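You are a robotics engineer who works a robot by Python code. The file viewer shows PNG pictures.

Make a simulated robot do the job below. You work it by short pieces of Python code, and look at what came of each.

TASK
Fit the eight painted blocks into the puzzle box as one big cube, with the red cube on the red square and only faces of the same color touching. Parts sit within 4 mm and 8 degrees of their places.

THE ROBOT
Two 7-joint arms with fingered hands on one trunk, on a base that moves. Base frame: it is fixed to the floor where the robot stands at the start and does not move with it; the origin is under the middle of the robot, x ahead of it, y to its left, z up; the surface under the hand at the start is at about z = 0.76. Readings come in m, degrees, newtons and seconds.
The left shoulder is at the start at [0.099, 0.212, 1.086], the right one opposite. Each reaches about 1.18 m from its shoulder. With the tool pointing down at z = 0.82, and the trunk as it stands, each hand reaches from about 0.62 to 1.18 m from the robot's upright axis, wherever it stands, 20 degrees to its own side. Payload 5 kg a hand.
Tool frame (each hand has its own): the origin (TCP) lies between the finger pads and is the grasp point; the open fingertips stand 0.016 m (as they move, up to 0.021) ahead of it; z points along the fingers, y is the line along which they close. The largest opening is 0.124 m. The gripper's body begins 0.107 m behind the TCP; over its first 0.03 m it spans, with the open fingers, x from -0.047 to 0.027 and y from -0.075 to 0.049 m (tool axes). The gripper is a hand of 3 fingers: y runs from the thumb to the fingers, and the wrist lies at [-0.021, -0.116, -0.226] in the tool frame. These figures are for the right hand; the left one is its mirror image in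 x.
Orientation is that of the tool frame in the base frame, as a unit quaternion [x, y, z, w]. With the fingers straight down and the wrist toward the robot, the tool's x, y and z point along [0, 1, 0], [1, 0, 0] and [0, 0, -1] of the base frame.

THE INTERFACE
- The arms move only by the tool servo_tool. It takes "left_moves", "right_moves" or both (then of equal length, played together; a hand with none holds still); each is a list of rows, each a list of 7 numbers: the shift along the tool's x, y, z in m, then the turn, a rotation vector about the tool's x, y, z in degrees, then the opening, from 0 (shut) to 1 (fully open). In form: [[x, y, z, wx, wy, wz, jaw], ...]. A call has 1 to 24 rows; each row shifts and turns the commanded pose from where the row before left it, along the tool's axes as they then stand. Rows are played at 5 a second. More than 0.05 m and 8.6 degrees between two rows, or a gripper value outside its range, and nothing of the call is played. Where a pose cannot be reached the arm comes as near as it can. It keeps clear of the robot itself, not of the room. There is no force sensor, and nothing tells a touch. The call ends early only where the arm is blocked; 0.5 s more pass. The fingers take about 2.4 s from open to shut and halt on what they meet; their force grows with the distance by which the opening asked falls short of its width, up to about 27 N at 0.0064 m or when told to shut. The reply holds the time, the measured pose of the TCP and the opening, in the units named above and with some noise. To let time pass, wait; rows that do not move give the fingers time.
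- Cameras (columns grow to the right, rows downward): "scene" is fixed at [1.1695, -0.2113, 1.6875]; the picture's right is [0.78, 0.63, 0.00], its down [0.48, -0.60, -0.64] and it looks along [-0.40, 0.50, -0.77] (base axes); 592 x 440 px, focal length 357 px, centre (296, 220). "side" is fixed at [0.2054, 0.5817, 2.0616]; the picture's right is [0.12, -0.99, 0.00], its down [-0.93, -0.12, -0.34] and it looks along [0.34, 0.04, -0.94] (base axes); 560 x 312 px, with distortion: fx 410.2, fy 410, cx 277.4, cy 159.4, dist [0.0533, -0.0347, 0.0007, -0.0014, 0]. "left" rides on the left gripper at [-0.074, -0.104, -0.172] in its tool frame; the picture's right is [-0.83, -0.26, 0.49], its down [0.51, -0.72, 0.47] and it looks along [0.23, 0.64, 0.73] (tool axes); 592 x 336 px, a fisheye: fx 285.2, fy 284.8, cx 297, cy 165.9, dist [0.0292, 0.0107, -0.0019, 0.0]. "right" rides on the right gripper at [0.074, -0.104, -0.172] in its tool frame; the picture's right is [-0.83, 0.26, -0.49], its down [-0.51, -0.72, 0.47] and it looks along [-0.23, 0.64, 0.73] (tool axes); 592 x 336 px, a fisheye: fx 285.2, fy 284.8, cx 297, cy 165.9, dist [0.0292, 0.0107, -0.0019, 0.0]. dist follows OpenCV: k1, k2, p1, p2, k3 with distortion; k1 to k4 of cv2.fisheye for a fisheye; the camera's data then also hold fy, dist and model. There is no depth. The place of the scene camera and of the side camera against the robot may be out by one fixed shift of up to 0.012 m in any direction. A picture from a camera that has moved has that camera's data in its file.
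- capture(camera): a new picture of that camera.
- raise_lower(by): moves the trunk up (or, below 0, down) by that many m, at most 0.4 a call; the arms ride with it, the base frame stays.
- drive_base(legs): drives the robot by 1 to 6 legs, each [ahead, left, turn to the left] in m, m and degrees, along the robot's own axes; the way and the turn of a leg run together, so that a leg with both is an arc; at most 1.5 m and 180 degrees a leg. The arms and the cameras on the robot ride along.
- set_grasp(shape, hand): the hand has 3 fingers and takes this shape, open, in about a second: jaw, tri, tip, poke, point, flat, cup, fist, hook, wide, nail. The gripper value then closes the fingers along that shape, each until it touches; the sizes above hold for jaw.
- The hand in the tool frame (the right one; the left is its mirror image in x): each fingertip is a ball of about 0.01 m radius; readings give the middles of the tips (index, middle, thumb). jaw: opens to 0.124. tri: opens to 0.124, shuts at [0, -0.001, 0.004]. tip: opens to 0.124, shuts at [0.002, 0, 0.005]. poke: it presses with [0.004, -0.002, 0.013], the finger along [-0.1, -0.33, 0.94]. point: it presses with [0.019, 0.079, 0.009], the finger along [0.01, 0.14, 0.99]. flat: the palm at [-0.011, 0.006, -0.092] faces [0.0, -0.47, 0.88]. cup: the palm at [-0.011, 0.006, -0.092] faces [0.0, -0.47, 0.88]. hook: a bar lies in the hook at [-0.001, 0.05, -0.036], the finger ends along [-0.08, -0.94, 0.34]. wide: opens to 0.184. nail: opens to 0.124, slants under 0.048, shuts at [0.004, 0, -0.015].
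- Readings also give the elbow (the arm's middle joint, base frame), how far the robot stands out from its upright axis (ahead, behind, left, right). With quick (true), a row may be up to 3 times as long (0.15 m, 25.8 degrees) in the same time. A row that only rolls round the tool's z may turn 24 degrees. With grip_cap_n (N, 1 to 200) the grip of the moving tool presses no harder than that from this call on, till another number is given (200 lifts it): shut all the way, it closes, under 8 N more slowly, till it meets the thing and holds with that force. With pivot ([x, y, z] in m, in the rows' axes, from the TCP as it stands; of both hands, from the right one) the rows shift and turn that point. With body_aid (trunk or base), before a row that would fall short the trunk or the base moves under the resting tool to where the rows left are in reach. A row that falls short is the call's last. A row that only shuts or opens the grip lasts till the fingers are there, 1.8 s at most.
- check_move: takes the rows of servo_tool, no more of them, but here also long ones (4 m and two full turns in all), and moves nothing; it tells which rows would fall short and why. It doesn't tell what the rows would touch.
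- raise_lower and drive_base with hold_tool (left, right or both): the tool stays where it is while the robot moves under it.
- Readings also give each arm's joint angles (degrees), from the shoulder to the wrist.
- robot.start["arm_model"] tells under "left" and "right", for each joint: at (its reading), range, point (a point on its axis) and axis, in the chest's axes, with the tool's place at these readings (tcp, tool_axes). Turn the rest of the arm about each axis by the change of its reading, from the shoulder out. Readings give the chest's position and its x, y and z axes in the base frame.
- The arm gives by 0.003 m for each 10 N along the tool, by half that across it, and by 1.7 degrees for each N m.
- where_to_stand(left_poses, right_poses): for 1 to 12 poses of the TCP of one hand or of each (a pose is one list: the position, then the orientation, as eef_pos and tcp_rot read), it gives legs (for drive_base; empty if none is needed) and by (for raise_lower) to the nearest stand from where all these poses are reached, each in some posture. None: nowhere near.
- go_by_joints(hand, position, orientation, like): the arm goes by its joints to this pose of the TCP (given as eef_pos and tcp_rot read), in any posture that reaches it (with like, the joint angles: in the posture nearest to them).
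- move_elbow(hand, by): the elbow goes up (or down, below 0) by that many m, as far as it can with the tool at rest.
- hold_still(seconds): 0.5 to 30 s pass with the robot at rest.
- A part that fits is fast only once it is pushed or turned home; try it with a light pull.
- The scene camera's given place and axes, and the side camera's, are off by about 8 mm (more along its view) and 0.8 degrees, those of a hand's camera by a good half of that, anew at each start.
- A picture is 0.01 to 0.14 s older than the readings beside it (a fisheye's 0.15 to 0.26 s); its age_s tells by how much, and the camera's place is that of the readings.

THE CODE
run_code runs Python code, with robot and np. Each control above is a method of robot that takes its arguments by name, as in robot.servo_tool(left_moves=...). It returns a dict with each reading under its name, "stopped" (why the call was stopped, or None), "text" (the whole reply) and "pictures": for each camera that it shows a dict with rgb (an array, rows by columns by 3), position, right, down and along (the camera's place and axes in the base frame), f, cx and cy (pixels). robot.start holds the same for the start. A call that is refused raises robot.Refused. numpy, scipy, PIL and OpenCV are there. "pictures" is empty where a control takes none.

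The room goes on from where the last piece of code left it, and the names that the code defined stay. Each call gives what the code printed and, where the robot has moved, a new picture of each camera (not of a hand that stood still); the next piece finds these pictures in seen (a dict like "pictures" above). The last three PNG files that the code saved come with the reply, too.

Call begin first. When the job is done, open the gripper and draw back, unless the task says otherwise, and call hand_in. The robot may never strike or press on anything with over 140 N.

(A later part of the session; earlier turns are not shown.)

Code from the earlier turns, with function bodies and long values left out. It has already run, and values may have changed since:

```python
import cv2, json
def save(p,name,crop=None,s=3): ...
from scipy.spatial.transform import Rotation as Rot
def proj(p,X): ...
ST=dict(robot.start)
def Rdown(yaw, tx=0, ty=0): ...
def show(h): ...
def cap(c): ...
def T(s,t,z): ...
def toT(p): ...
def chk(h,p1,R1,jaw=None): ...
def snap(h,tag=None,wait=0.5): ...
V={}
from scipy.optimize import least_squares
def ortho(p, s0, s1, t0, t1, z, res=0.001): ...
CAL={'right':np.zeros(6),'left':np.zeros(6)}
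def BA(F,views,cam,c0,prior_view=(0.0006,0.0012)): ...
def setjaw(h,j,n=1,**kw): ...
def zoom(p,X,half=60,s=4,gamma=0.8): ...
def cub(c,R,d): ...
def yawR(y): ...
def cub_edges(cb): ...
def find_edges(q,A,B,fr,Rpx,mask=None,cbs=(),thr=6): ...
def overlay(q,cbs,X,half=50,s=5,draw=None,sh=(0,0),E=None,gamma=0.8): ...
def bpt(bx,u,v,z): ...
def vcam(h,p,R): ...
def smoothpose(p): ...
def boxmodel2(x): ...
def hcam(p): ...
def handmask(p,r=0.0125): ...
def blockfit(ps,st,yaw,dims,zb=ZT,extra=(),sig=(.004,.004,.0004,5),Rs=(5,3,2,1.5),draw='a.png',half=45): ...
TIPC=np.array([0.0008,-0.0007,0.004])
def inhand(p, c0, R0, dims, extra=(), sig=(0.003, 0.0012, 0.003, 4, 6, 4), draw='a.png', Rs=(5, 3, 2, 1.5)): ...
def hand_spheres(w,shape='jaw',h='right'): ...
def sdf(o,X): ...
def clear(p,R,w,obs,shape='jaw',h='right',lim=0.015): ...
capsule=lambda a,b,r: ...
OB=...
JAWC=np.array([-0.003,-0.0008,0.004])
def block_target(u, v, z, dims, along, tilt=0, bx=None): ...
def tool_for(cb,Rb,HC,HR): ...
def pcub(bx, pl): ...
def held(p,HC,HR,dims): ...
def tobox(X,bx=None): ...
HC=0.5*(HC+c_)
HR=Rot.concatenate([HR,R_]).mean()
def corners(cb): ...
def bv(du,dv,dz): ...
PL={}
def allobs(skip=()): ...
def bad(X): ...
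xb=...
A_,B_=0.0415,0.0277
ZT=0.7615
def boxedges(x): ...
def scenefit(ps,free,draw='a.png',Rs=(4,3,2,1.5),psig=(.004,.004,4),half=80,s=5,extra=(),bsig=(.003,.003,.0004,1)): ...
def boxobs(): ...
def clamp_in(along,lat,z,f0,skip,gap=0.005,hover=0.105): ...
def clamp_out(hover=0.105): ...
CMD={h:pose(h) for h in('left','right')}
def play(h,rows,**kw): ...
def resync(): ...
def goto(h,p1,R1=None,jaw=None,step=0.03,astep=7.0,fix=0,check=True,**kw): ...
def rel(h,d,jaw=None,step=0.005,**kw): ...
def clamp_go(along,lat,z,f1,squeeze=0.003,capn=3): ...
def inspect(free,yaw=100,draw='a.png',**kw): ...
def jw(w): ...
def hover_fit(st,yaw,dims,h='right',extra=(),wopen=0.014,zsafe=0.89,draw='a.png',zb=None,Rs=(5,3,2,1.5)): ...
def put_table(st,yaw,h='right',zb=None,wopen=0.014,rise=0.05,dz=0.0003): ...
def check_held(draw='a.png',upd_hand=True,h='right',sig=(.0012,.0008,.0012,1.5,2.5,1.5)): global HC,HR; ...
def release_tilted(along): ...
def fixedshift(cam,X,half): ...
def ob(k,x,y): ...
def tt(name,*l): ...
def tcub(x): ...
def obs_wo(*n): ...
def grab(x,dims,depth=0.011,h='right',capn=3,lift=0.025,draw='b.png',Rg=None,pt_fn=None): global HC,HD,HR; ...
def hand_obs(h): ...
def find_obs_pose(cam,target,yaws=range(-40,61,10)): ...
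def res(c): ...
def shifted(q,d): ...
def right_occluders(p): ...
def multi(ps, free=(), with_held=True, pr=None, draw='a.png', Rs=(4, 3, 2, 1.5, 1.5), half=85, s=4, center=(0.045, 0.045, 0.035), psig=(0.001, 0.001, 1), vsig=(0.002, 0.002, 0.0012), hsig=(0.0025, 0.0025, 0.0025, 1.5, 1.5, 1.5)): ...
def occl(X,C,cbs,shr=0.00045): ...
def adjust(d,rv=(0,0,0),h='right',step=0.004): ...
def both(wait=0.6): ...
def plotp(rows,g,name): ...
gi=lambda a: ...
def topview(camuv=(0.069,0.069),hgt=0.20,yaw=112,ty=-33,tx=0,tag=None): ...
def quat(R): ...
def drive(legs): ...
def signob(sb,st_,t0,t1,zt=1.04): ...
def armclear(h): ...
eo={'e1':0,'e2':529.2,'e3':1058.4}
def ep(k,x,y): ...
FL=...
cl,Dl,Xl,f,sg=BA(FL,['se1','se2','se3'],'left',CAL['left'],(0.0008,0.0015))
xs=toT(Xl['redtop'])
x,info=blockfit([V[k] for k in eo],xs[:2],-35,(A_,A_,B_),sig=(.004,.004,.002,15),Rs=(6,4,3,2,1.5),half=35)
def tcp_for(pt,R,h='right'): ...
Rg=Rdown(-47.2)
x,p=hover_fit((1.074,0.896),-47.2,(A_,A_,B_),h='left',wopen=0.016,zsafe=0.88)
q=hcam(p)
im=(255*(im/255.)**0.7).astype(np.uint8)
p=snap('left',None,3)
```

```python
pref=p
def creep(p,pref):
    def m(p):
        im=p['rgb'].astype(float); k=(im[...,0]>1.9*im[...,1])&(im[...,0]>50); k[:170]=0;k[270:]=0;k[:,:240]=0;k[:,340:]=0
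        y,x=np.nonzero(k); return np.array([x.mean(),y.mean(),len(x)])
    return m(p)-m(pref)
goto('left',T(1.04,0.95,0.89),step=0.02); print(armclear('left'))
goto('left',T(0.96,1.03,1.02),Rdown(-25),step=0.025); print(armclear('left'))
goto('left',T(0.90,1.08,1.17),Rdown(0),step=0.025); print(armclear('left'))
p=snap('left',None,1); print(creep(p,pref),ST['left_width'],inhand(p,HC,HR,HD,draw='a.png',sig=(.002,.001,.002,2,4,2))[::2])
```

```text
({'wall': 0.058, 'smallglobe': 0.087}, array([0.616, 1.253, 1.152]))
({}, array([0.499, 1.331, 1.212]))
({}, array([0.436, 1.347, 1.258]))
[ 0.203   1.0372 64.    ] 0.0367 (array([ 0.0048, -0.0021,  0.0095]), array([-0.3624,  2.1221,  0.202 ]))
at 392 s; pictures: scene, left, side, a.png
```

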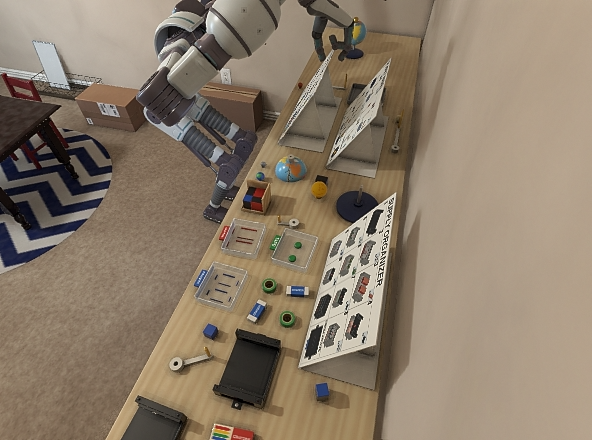

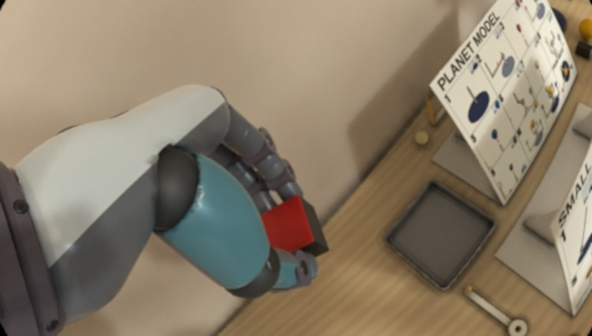

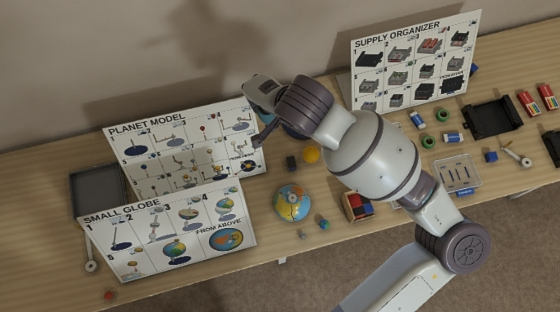

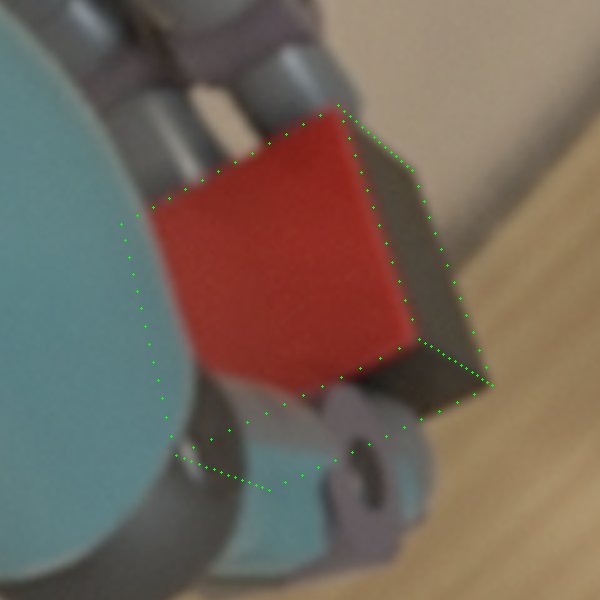

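```python
goto('left',T(0.95,1.09,0.95),step=0.03); print(armclear('left'))
goto('left',T(0.97,1.09,0.80),step=0.02); print(armclear('left'))
p0_=snap('left',None,0.5); print(ST['left_width'],ST['left_fingertips'])
setjaw('left',jw(0.030),1,grip_cap_n=4)
p1_=snap('left',None,1); print(ST['left_width'],ST['left_fingertips'],creep(p1_,p0_))
p2_=snap('left',None,8); print(ST['left_width'],ST['left_fingertips'],creep(p2_,p1_))
print(inhand(p2_,HC,HR,HD,draw='a.png',sig=(.002,.001,.002,2,4,2))[::2])
```

```text
({'smallglobe': 0.115}, array([0.453, 1.361, 1.193]))
({'smallglobe': 0.028}, array([0.494, 1.35 , 1.16 ]))
0.0367 [[-0.0092, 0.0269, 0.0064], [0.0153, 0.0285, 0.0053], [-0.001, -0.0318, 0.0037]]
0.037 [[-0.0077, 0.0266, 0.0049], [0.0163, 0.028, 0.0049], [0.0001, -0.0329, 0.0037]] [ -0.4556  -0.3521 -29.    ]
0.037 [[-0.0077, 0.0266, 0.0049], [0.0163, 0.028, 0.0049], [0.0001, -0.0329, 0.0037]] [-0.01   -0.0169 -3.    ]
(array([ 0.0051, -0.0021,  0.0094]), array([-0.5191,  1.2273, -0.7683]))
at 407 s; pictures: scene, left, side, a.png
```

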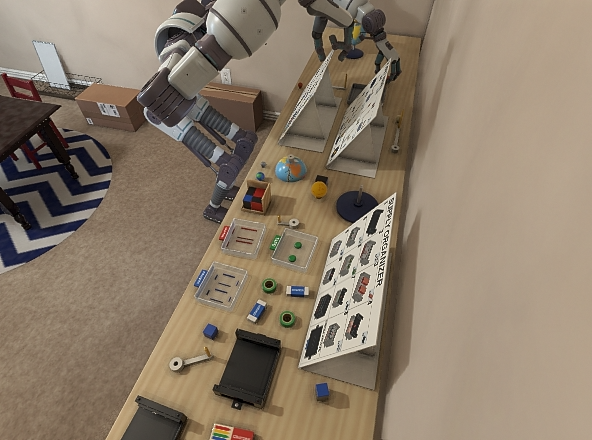

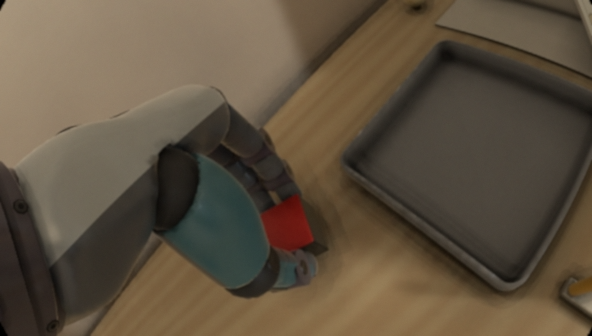

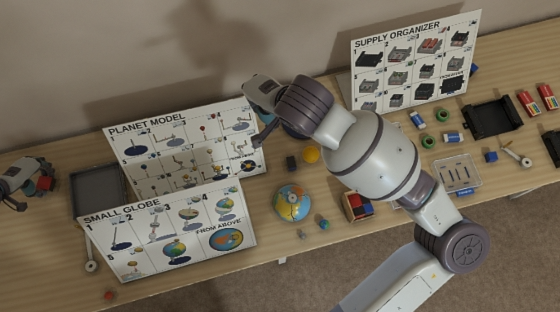

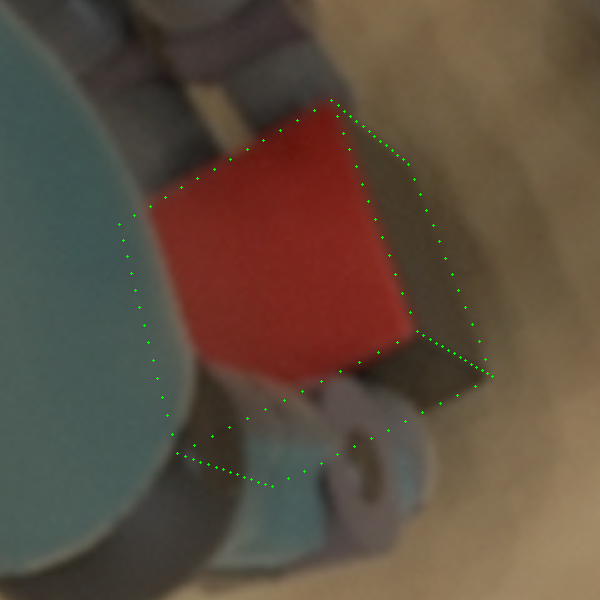

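```python
goto('left',T(0.97,1.08,0.95),step=0.025)
goto('left',T(0.93,1.06,1.16),step=0.025); print(armclear('left'))
r=drive([[-0.27,0,0]]); p=snap('left',None,0.5); print(creep(p,p2_),ST['left_width'])
r=drive([[0,-0.62,0]]); p=snap('left',None,0.5); print(creep(p,p2_),ST['left_width']); show('left'); show('right')
a=robot.start['pictures']['scene']['rgb']; b=cap('scene')['rgb']
save(np.hstack([a[10:190,270:440],b[10:190,270:440]]),'a.png',None,4)
```

```text
({}, array([0.453, 1.336, 1.268]))
base [-0.0994  0.728 ] 21.4 None
[ -0.5111   0.1975 -32.    ] 0.0369
base [-0.1033  0.0949] 22.0 None
[ -0.2766   0.0019 -48.    ] 0.0371
left [0.445  0.6575 1.1588] y [1.    0.013 0.001] z [ 0.001 -0.004 -1.   ] w 0.0371 q [-6.3, 119.6, 63.8, 96.3, 106.1, -67.1, 12.6] elb [-0.0942, 0.7286, 1.2672]
right [0.6031 0.0062 1.2006] y [0.764 0.645 0.001] z [ 0.002 -0.001 -1.   ] w 0.0352 q [150.9, 66.7, -75.1, 108.3, 95.3, -88.9, 26.7] elb [0.3804, -0.4208, 1.1812]
at 421 s; pictures: scene, right, left, side, a.png
```

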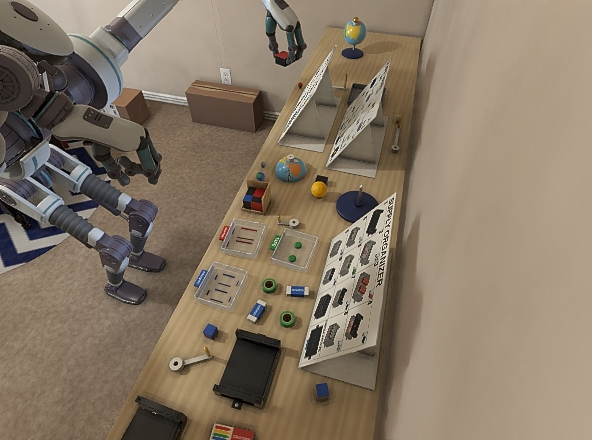

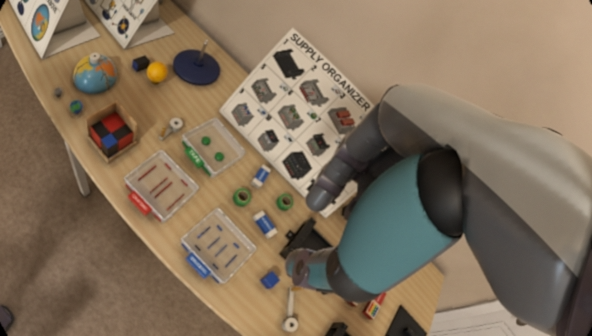

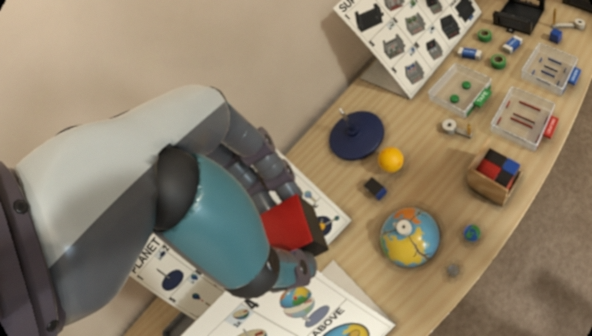

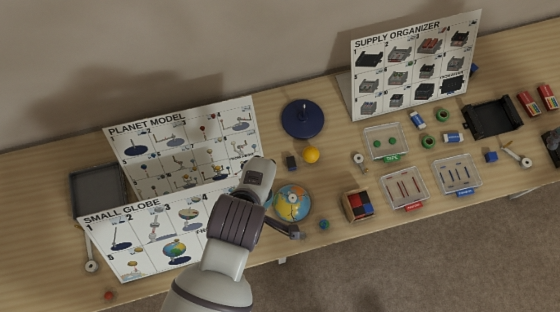

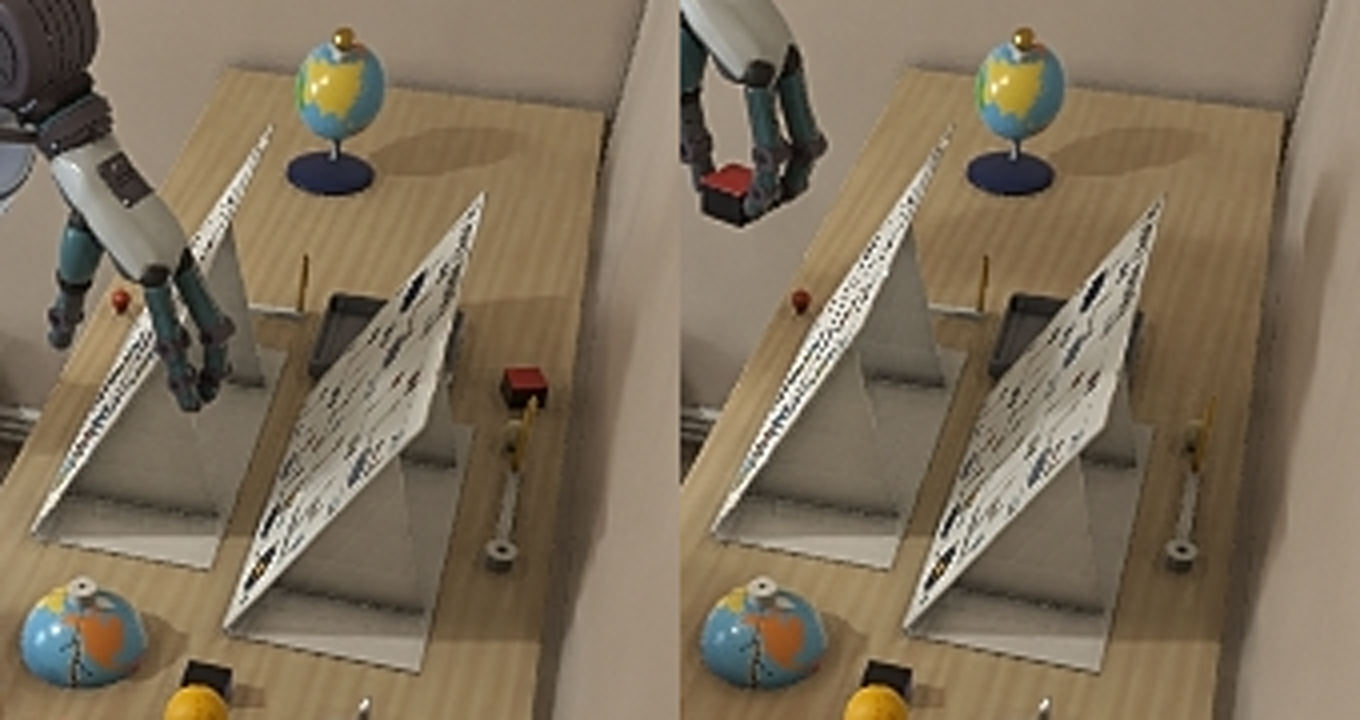

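```python
HC,HR,dr,info=inhand(p,HC,HR,HD,draw=None,sig=(.002,.001,.002,2,3,2)); print(HC,dr)
goto('right',T(0.66,0.02,1.0),Rdown(80),step=0.04)
goto('right',bpt(xb,0.045,-0.01,0.125),Rdown(100)); pa=snap('right',None,0.7)
D,_=multi([pa],[],with_held=False,vsig=(.005,.005,.001),Rs=(8,5,3,2,1.5))
goto('right',bpt(xb,0.10,0.0,0.13),Rdown(35)); pb=snap('right',None,0.7)
D,_=multi([pb],[],with_held=False,vsig=(.005,.005,.001),Rs=(8,5,3,2,1.5),draw='b.png')
for th in (10,15,20):
    cb,Rb=block_target(0.033,0.064,0.043,HD,'v',th); pt,Rt=tool_for(cb,Rb,HC,HR)
    print(th,clear(pt,Rt,0.04,allobs(),'jaw','left'),clear(pt,Rt,0.054,allobs(),'jaw','left'),chk('left',pt,Rt)[:120])
```

```text
[ 0.0051 -0.0019  0.009 ] [-0.1498  0.8413  0.0721]
cam shifts mm [-0.3  1.4 -1.7] yaw [-0.5] n [271]
cam shifts mm [ 0.5  2.8 -2.6] yaw [0.] n [256]
10 {'Lwall': (13.4, 'middle'), 'Fwall': (-0.4, 'middle'), 'RBb': (10.4, 'thumb'), 'BBs': (10.7, 'thumb')} {'Lwall': (13.6, 'middle'), 'Fwall': (-3.2, 'middle'), 'RBb': (12.7, 'thumb'), 'BBs': (13.0, 'thumb')} every row is in reach
left fingertips at the last pose, as now bent (base frame): [[0.557, 0.374, 0.837], [0.548, 0.396,
15 {'Lwall': (13.8, 'middle'), 'Fwall': (5.5, 'middle'), 'RBb': (10.0, 'thumb'), 'BBs': (10.3, 'thumb')} {'Lwall': (14.1, 'middle'), 'Fwall': (2.4, 'middle'), 'RBb': (12.3, 'thumb'), 'BBs': (12.6, 'thumb')} every row is in reach
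left fingertips at the last pose, as now bent (base frame): [[0.555, 0.373, 0.841], [0.546, 0.395,
20 {'Lwall': (14.5, 'middle'), 'Fwall': (11.2, 'middle'), 'RBb': (9.5, 'thumb'), 'BBs': (9.9, 'thumb')} {'Fwall': (7.8, 'middle'), 'RBb': (11.9, 'thumb'), 'BBs': (12.2, 'thumb')} every row is in reach
left fingertips at the last pose, as now bent (base frame): [[0.553, 0.372, 0.845], [0.543, 0.394,
at 429 s; pictures: scene, right, side, a.png, b.png
```

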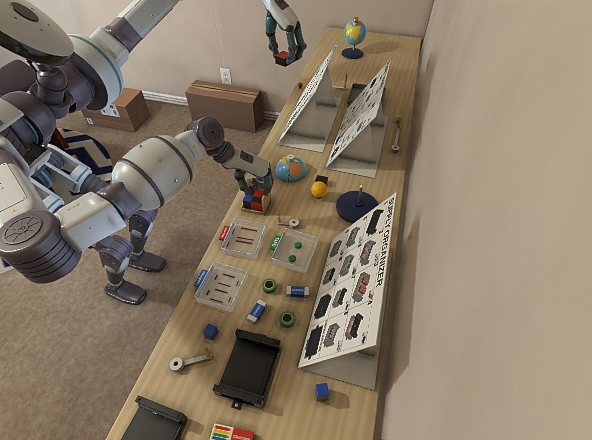

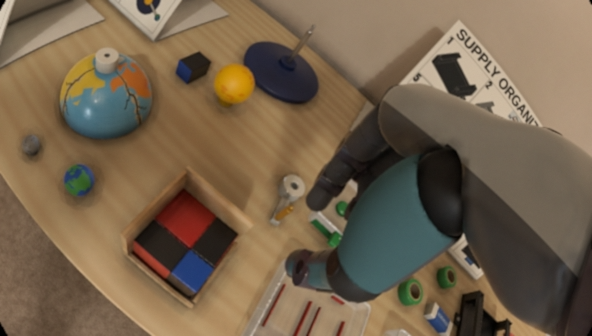

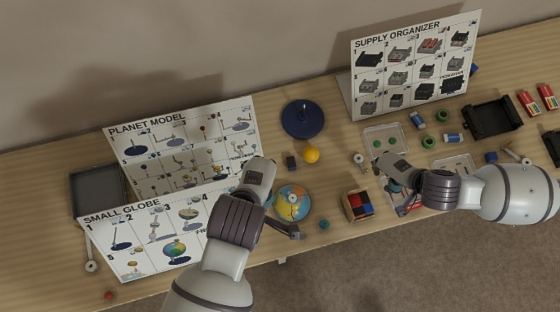

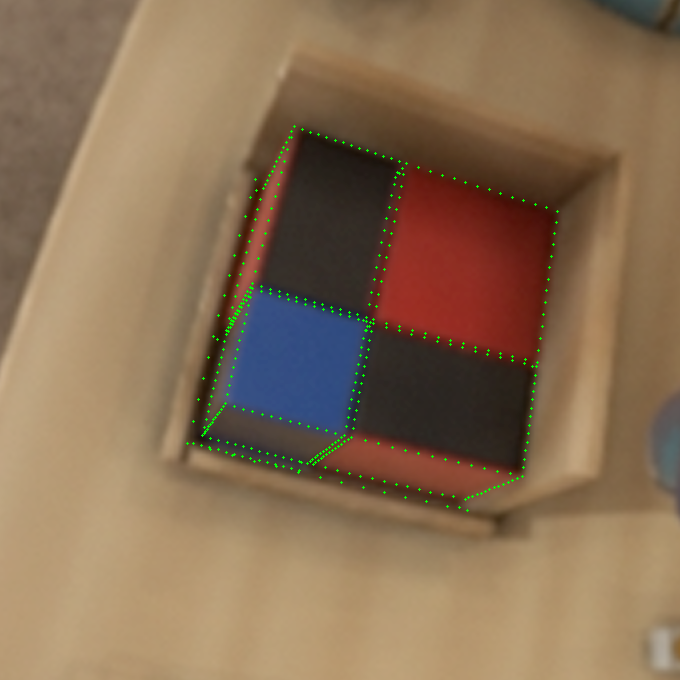

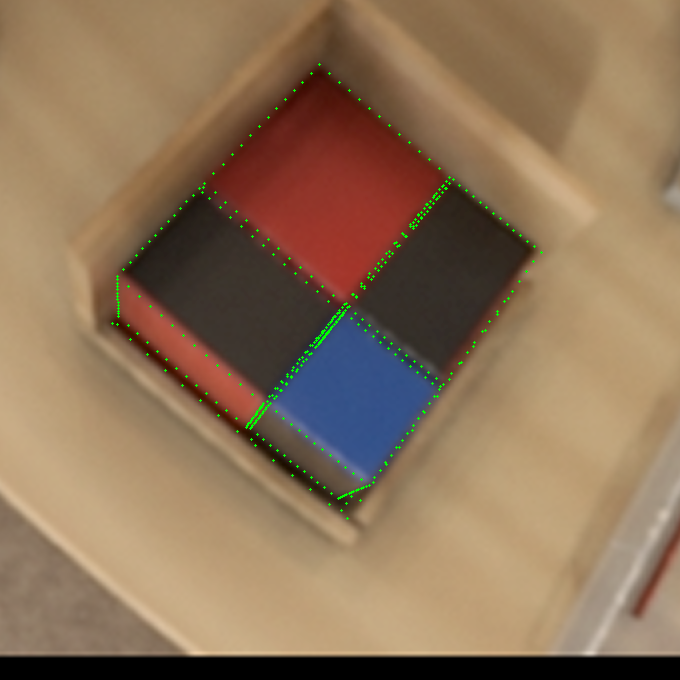

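```python
xb[:3]+= [-0.0007,-0.0016,0.001]
cb,Rb=block_target(0.031,0.064,0.043,HD,'v',18); pt,Rt=tool_for(cb,Rb,HC,HR)
def find_obs(h,cam,target,other,yaws,txs=range(-50,21,10),tys=range(-40,41,10)):
    out=[]; Xr,Rr=other; sx=1 if h=='right' else -1; C,Rl,N=hand_spheres(0.02,'tip' if h=='right' else 'jaw',h); obs=allobs()
    for yaw in yaws:
        for tx in txs:
            for ty in tys:
                R=Rdown(yaw,tx,ty); p=cam-R.apply([0.074*sx,-0.104,-0.172]); u,v=proj(vcam(h,p,R),target)[0]
                uu=u if h=='left' else 594-u
                if not(400<uu<490 and 110<v<230): continue
                X=p+R.apply(C); d1=(np.linalg.norm(X[:,None]-Xr[None],axis=2)-Rl[:,None]-Rr[None]).min(); d2=min((sdf(o,X)-Rl).min() for o in obs.values())
                out.append((min(d1,d2),yaw,tx,ty,round(float(d1),3),round(float(d2),3),int(u),int(v),p,R))
    return sorted(out,key=lambda o:-o[0])
C,Rr,N=hand_spheres(0.055,'jaw','left'); Xo=pt+Rt.apply(C); other=(np.r_[Xo,Xo+[0,0,0.06],Xo+[0,0,0.12]],np.r_[Rr,Rr,Rr])
res=find_obs('right',bpt(xb,0.29,0.04,0.16),bpt(xb,0.04,0.04,0.05),other,range(60,131,10))
for o in res[:5]: print(o[1:8],toT(o[8]),chk('right',o[8],o[9])[:40].replace('\n',' '))
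```

```text
(120, -40, -30, 0.076, 0.091, 114, 133) [0.7678 0.063  0.9107] every row is in reach right fingertips a
(110, -40, -20, 0.091, 0.075, 114, 132) [0.7744 0.0546 0.892 ] every row is in reach right fingertips a
(100, -50, 0, 0.079, 0.071, 120, 211) [0.754  0.0708 0.8987] every row is in reach right fingertips a
(110, -50, -10, 0.07, 0.079, 120, 205) [0.7495 0.075  0.9086] every row is in reach right fingertips a
(90, -50, 10, 0.088, 0.066, 118, 222) [0.7575 0.0672 0.8921] every row is in reach right fingertips a
at 429 s; pictures: scene, side
```

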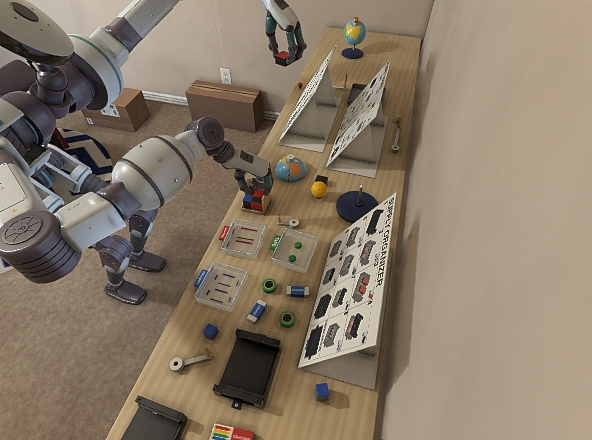

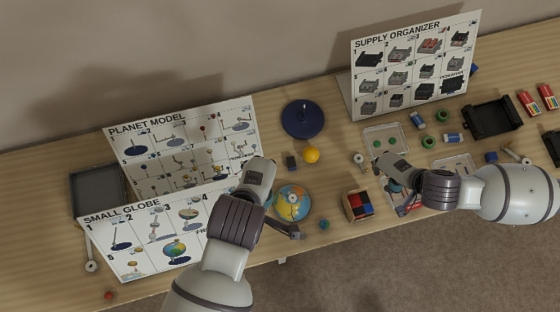

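```python
pOr,ROr=res[1][8],res[1][9]
goto('right',T(0.74,0.03,0.96),Rdown(80,-15,-10),jaw=0.15,step=0.03); print(armclear('right'))
goto('right',pOr+[0,0,0.04],ROr,step=0.03); print(armclear('right'))
goto('right',pOr,ROr,step=0.02); print(armclear('right'))
goto('left',T(0.65,0.22,1.08),Rdown(15),step=0.03); print(armclear('left'))
goto('left',pt+[0,0,0.10],Rt,step=0.025); print(armclear('left'))
goto('left',pt+[0,0,0.03],Rt,step=0.015); print(armclear('left'))
def multi(ps,free=(),with_held=True,pr=None,draw='a.png',Rs=(4,3,2,1.5,1.5),half=85,s=4,center=(.04,.04,.045),psig=(.001,.001,1),vsig=(.002,.002,.0012),hsig=(.0025,.0025,.0025,1.5,1.5,1.5),quiet=False):
    Q0=[hcam(p) for p in ps]; Ms=[handmask(p) for p in ps]; nq=len(ps); names=list(PL)
    if pr is not None:
        w=abs(pr['tips'][0][1]-pr['tips'][2][1])-0.02
        C,Rr,N=hand_spheres(w,'tip' if pr['tips'][1][2]<-0.03 else 'jaw',pr['cam']); X=pr['tcp']+pr['R'].apply(C)
        for q,M,p in zip(Q0,Ms,ps):
            if p['cam']!=pr['cam']:
                for u,x_,r_ in zip(proj(q,X),X,Rr):
                    if (x_-q['position'])@q['along']>0.03: cv2.circle(M,(int(u[0]),int(u[1])),int(285*r_/np.linalg.norm(x_-q['position']))+1,1,-1)
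    hb0=held(pr,HC,HR,HD) if with_held else None
    sig=np.r_[np.tile(vsig,nq),1.0*np.ones(nq),np.tile(psig,len(free)),hsig if with_held else []]
    def build(y):
        x=y*sig; Q=[]
        for i,q in enumerate(Q0):
            Rz=yawR(x[3*nq+i]*0.5); O=bpt(xb,.035,.035,0); q=dict(q); q['position']=O+Rz.apply(q['position']-O)+x[3*i:3*i+3]
            for n in('right','down','along'): q[n]=Rz.apply(q[n])
            Q.append(q)
        D={n:np.array(PL[n],float) for n in names}; k=4*nq
        for n in free: D[n][[0,1,3]]+=x[k:k+3]; k+=3
        E,cbs=boxedges(xb); E=[np.array([[bpt(xb,*a),bpt(xb,*b)] for a,b in [((.0725,.0,.007),(.0725,.072,.007)),((0,.0725,.007),(.072,.0725,.007))]])]
        for n in names: c_=pcub(xb,D[n]); cbs.append(c_); E.append(cub_edges((c_[0],c_[1],c_[2]-0.0006)))
        hb=None
        if with_held:
            hb=cub(hb0[0]+x[k:k+3]+x[0:3]*(1 if ps[0] is pr else 0),Rot.from_rotvec(np.radians(x[k+3:k+6]))*hb0[1],hb0[2]); cbs.append(hb); E.append(cub_edges((hb[0],hb[1],hb[2]-0.0006)))
        return Q,np.concatenate(E),cbs,D,hb
    y=np.zeros(len(sig)); fr=np.linspace(0.12,0.88,10)
    for Rpx in Rs:
        Q,E,cbs,D,hb=build(y); M=[find_edges(q,E[:,0],E[:,1],fr,Rpx,m,cbs) for q,m in zip(Q,Ms)]
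        def res(y):
            Q,E,_,_,_=build(y); X=(E[:,0][:,None]+(E[:,1]-E[:,0])[:,None]*fr[None,:,None]).reshape(-1,3)
            r=np.concatenate([((proj(q,X[m[0]])-m[1][m[0]])*m[2][m[0]]).sum(1)*m[3][m[0]] for q,m in zip(Q,M)])
            k=0.35*Rpx; return np.r_[np.sign(r)*k*np.sqrt(np.log1p((r/k)**2))/0.8,y]
        s_=least_squares(res,y,max_nfev=12); y=s_.x
    Q,E,cbs,D,hb=build(y); global QFIT; QFIT=Q
    print('cam shifts mm',((y*sig)[:3*nq]*1000).round(1),'yaw',((y*sig)[3*nq:4*nq]*.5).round(1),'n',[int(m[0].sum()) for m in M])
    for n in free: print(n,'u %.1f..%.1f v %.1f..%.1f dyaw %.1f'%(*(1000*(D[n][0]+np.array([-.5,.5])*D[n][4])),*(1000*(D[n][1]+np.array([-.5,.5])*D[n][5])),D[n][3]))
    if with_held:
        Cn=np.array([tobox(X) for X in corners(hb)]); print('held bottom',(Cn[::2]*1000).round(1).tolist(),'centre',(tobox(hb[0])*1000).round(1))
    if draw: save(np.hstack([overlay(q,cbs,bpt(xb,*center),half,s,E=E) for q in Q]),draw,None,1)
    return D,hb
pr_,pl=both(); D,hb=multi([pl,pr_],[],pr=pl,Rs=(7,5,3,2,1.5),vsig=(.003,.003,.002),half=95)
```

```text
({}, array([ 0.347, -0.44 ,  1.097]))
({'erasertray': 0.119}, array([ 0.345, -0.412,  0.939]))
({'table': 0.108, 'erasertray': 0.09}, array([ 0.338, -0.407,  0.923]))
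({}, array([0.269, 0.602, 1.344]))
({}, array([0.356, 0.577, 1.257]))
({}, array([0.379, 0.576, 1.197]))
cam shifts mm [ 3.9 -1.7 -1.  -0.7  0.9  0.1] yaw [-0.1  0.2] n [241, 339]
held bottom [[55.0, 64.2, 72.9], [13.5, 64.4, 72.6], [54.7, 24.5, 84.8], [13.2, 24.7, 84.5]] centre [34.  48.5 92. ]
at 441 s; pictures: scene, right, left, side, a.png
```

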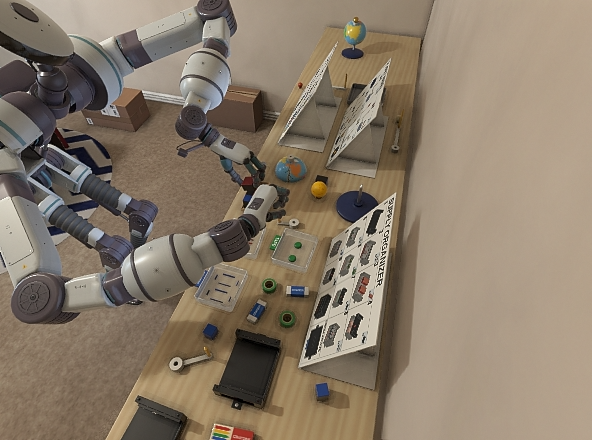

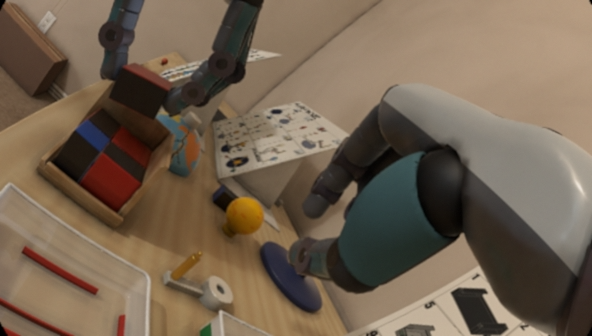

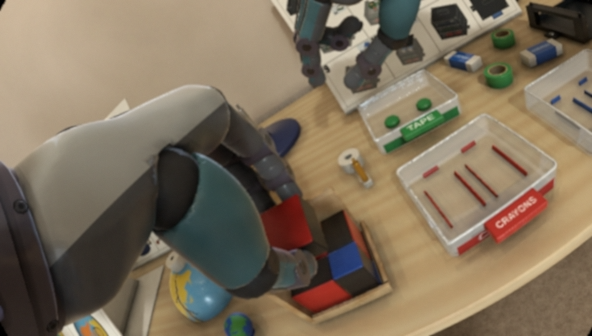

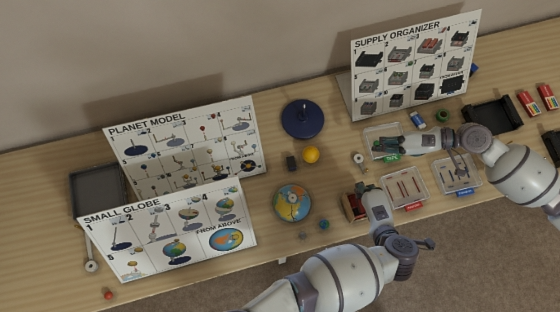

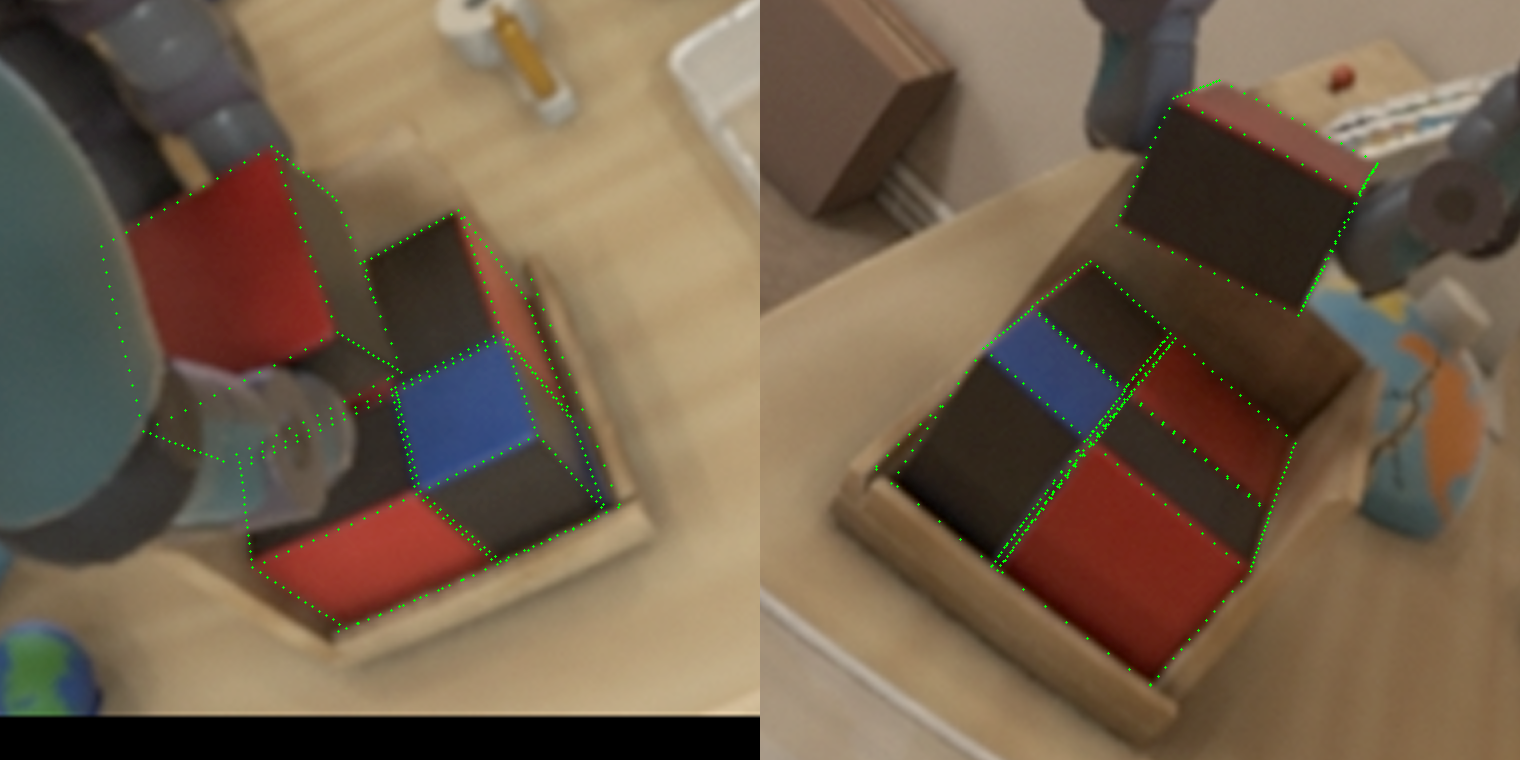

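```python
rel('left',bv(-0.007,0,-0.012),step=0.005); rel('left',bv(0,0,-0.0165),step=0.003)
pr_,pl=both(); D,hb=multi([pl,pr_],[],pr=pl,Rs=(7,5,3,2,1.5),vsig=(.003,.003,.002),half=95)
```

```text
cam shifts mm [ 3.7 -0.6 -2.3 -0.9  2.1 -0.6] yaw [ 0.3 -0.4] n [172, 284]
held bottom [[46.0, 62.9, 44.0], [4.5, 62.8, 44.2], [46.2, 23.4, 56.7], [4.7, 23.3, 56.8]] centre [25.4 47.3 63.6]
at 444 s; pictures: scene, left, side, a.png
```

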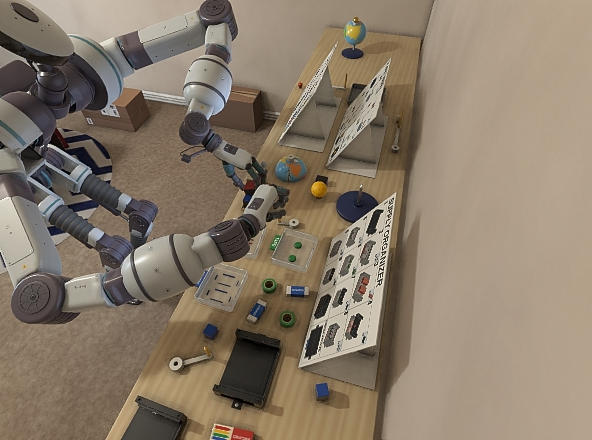

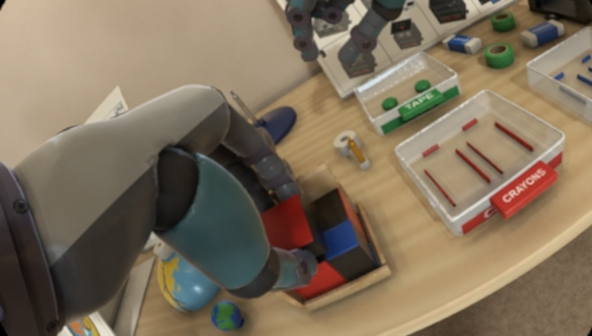

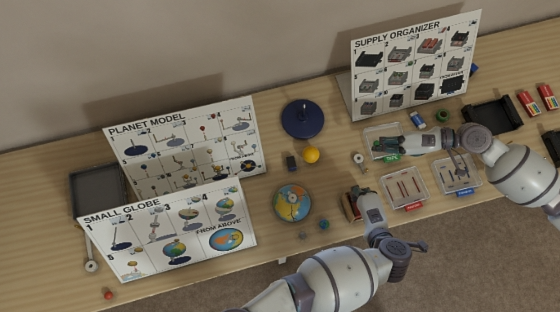

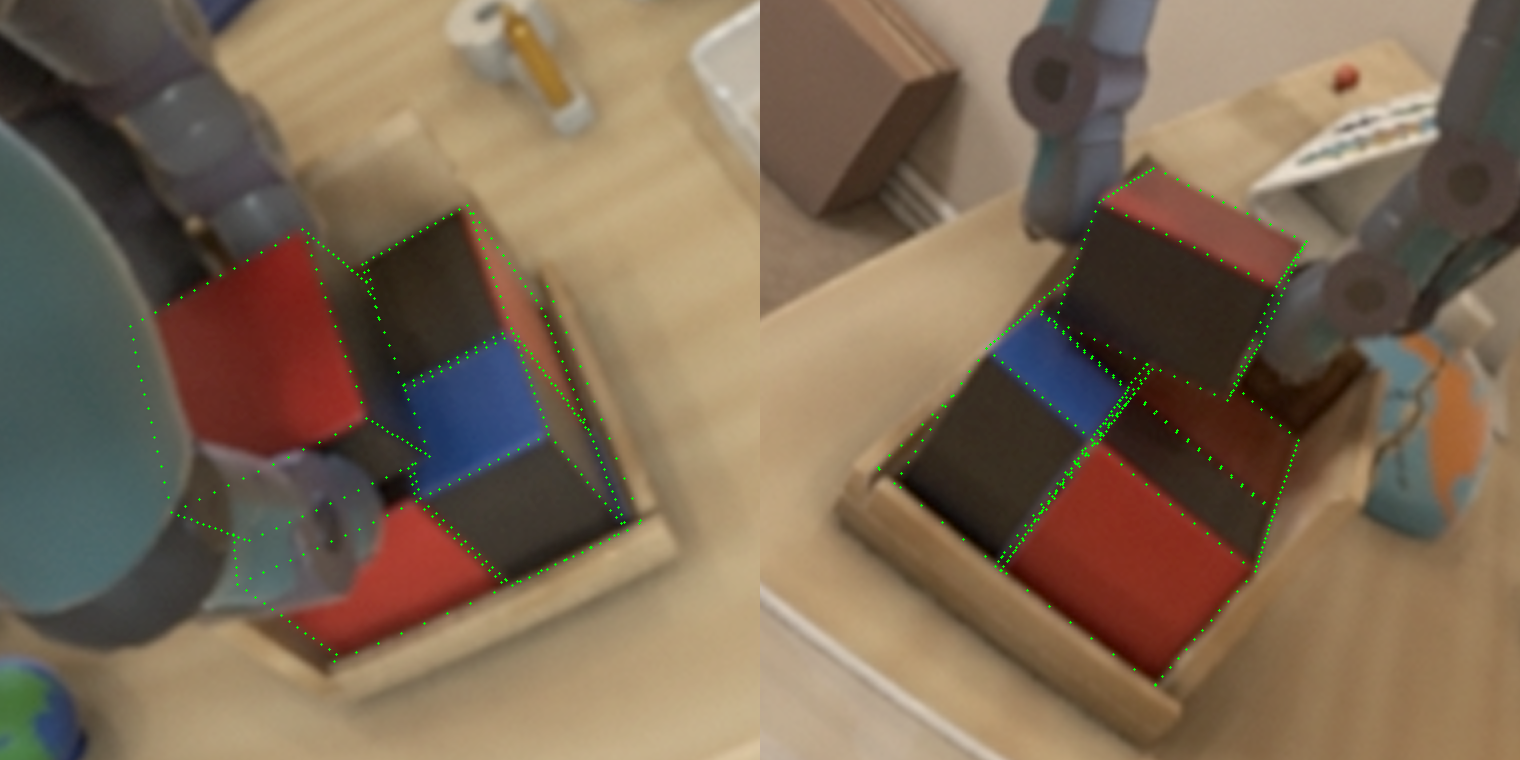

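```python
rel('left',bv(0,0.0005,-0.0017),step=0.002)
setjaw('left',0.37); setjaw('left',0.43)
pa=snap('right',None,0.5)
rel('left',bv(0,0.002,0.026),step=0.004); rel('left',bv(0,0.01,0.05),step=0.015)
PL['RBt']=np.array([0.0255,0.043,0.0418,0,A_,A_,B_])
pr_,pl=both(); D,_=multi([pl,pr_],['RBt'],with_held=False,pr=pl,Rs=(7,5,3,2,1.5),vsig=(.003,.003,.002),psig=(.004,.004,4),half=95); PL.update(D)
save(zoom(pa,bpt(xb,.04,.04,.05),90,4)[0],'b.png',None,1)
```

```text
cam shifts mm [ 1.7  2.  -3.1 -1.   3.  -1.1] yaw [-0.1 -0.7] n [228, 217]
RBt u 2.9..44.4 v 27.2..68.7 dyaw -1.7
at 451 s; pictures: scene, left, side, a.png, b.png
```

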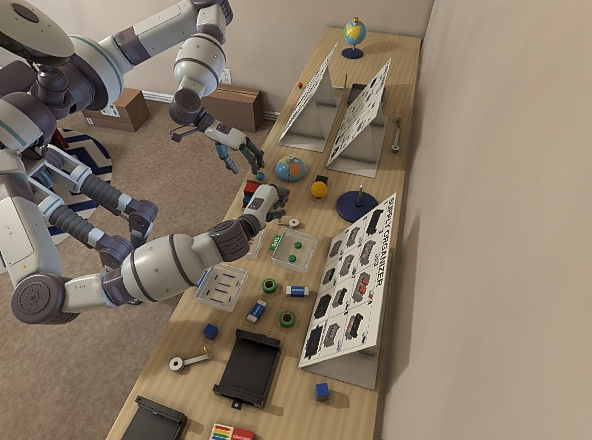

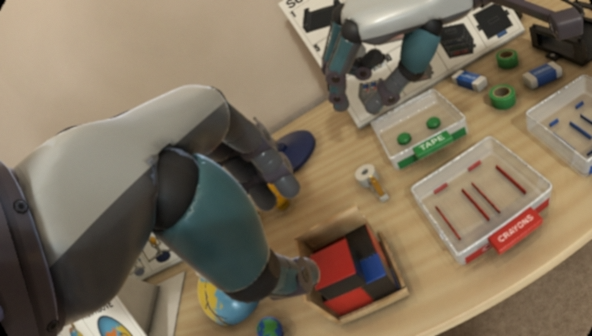

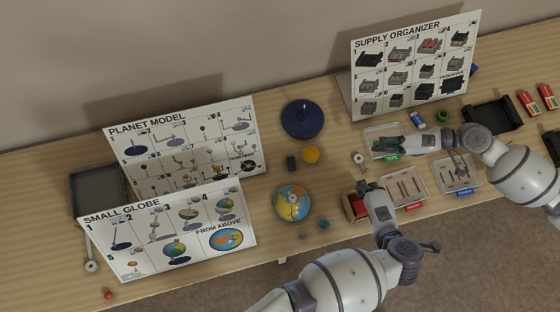

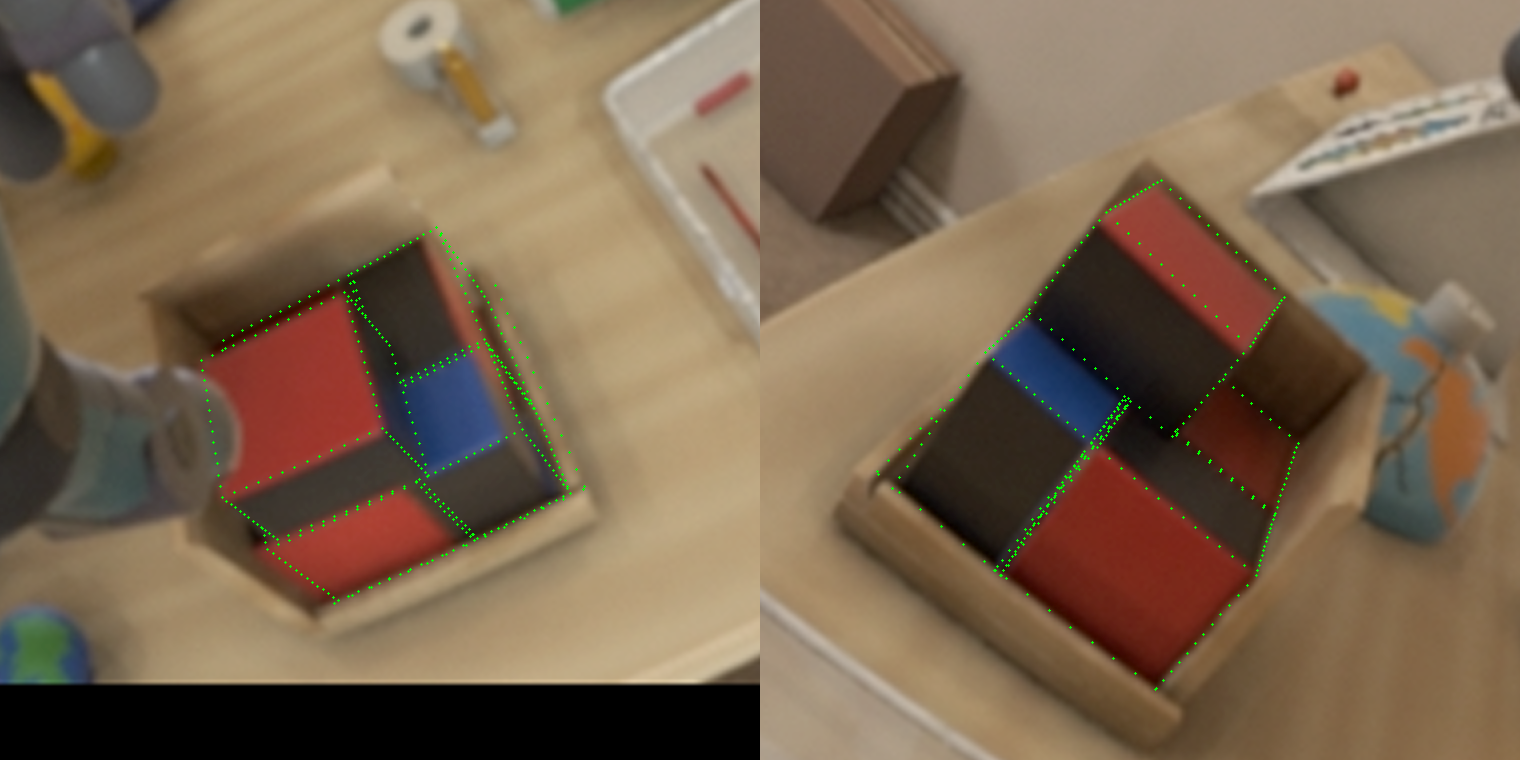

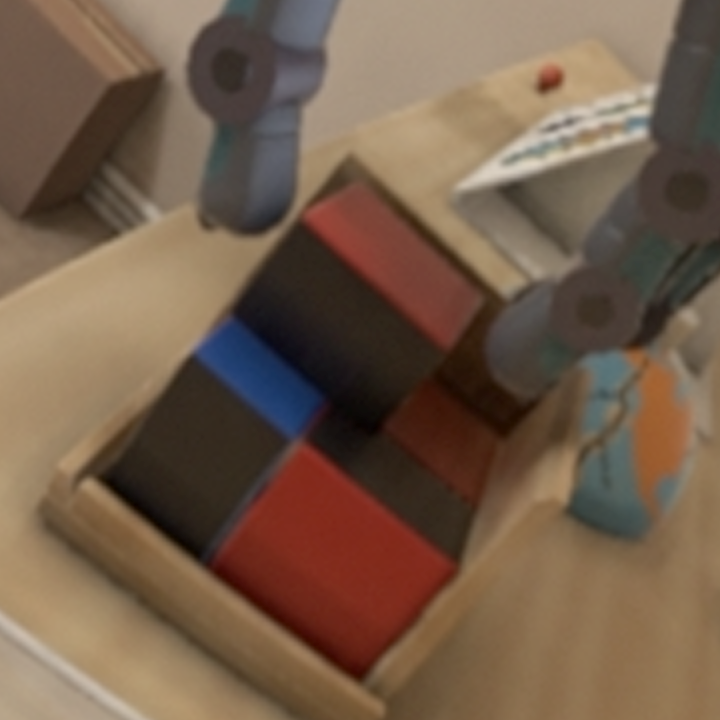

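```python
goto('left',T(0.62,0.24,1.05),Rdown(15),step=0.03)
goto('left',T(0.56,0.50,1.15),Rdown(10),jaw=0.1,step=0.04)
goto('right',pOr+[0,0,0.05],ROr,step=0.03)
goto('right',T(0.72,0.08,0.93),Rdown(100),step=0.03)
def inspect(free,psig=(.004,.004,4),Rs=(5,3,2,1.5,1.5)):
    q,_=CMD['right']
    if q[2]<xb[2]+0.11: goto('right',[q[0],q[1],xb[2]+0.115])
    goto('right',bpt(xb,0.04,-0.025,0.125),Rdown(100))
    p=snap('right',None,0.6); D,_=multi([p],free,with_held=False,psig=psig,Rs=Rs,half=80,s=5,center=(.035,.035,.04)); PL.update(D); return p
PL['RBt'][0]=0.026
p=inspect(['RBt'])
```

```text
cam shifts mm [ 0.5 -0.8 -2.6] yaw [-0.1] n [233]
RBt u 7.3..48.8 v 28.4..69.9 dyaw -1.8
at 460 s; pictures: scene, right, left, side, a.png
```

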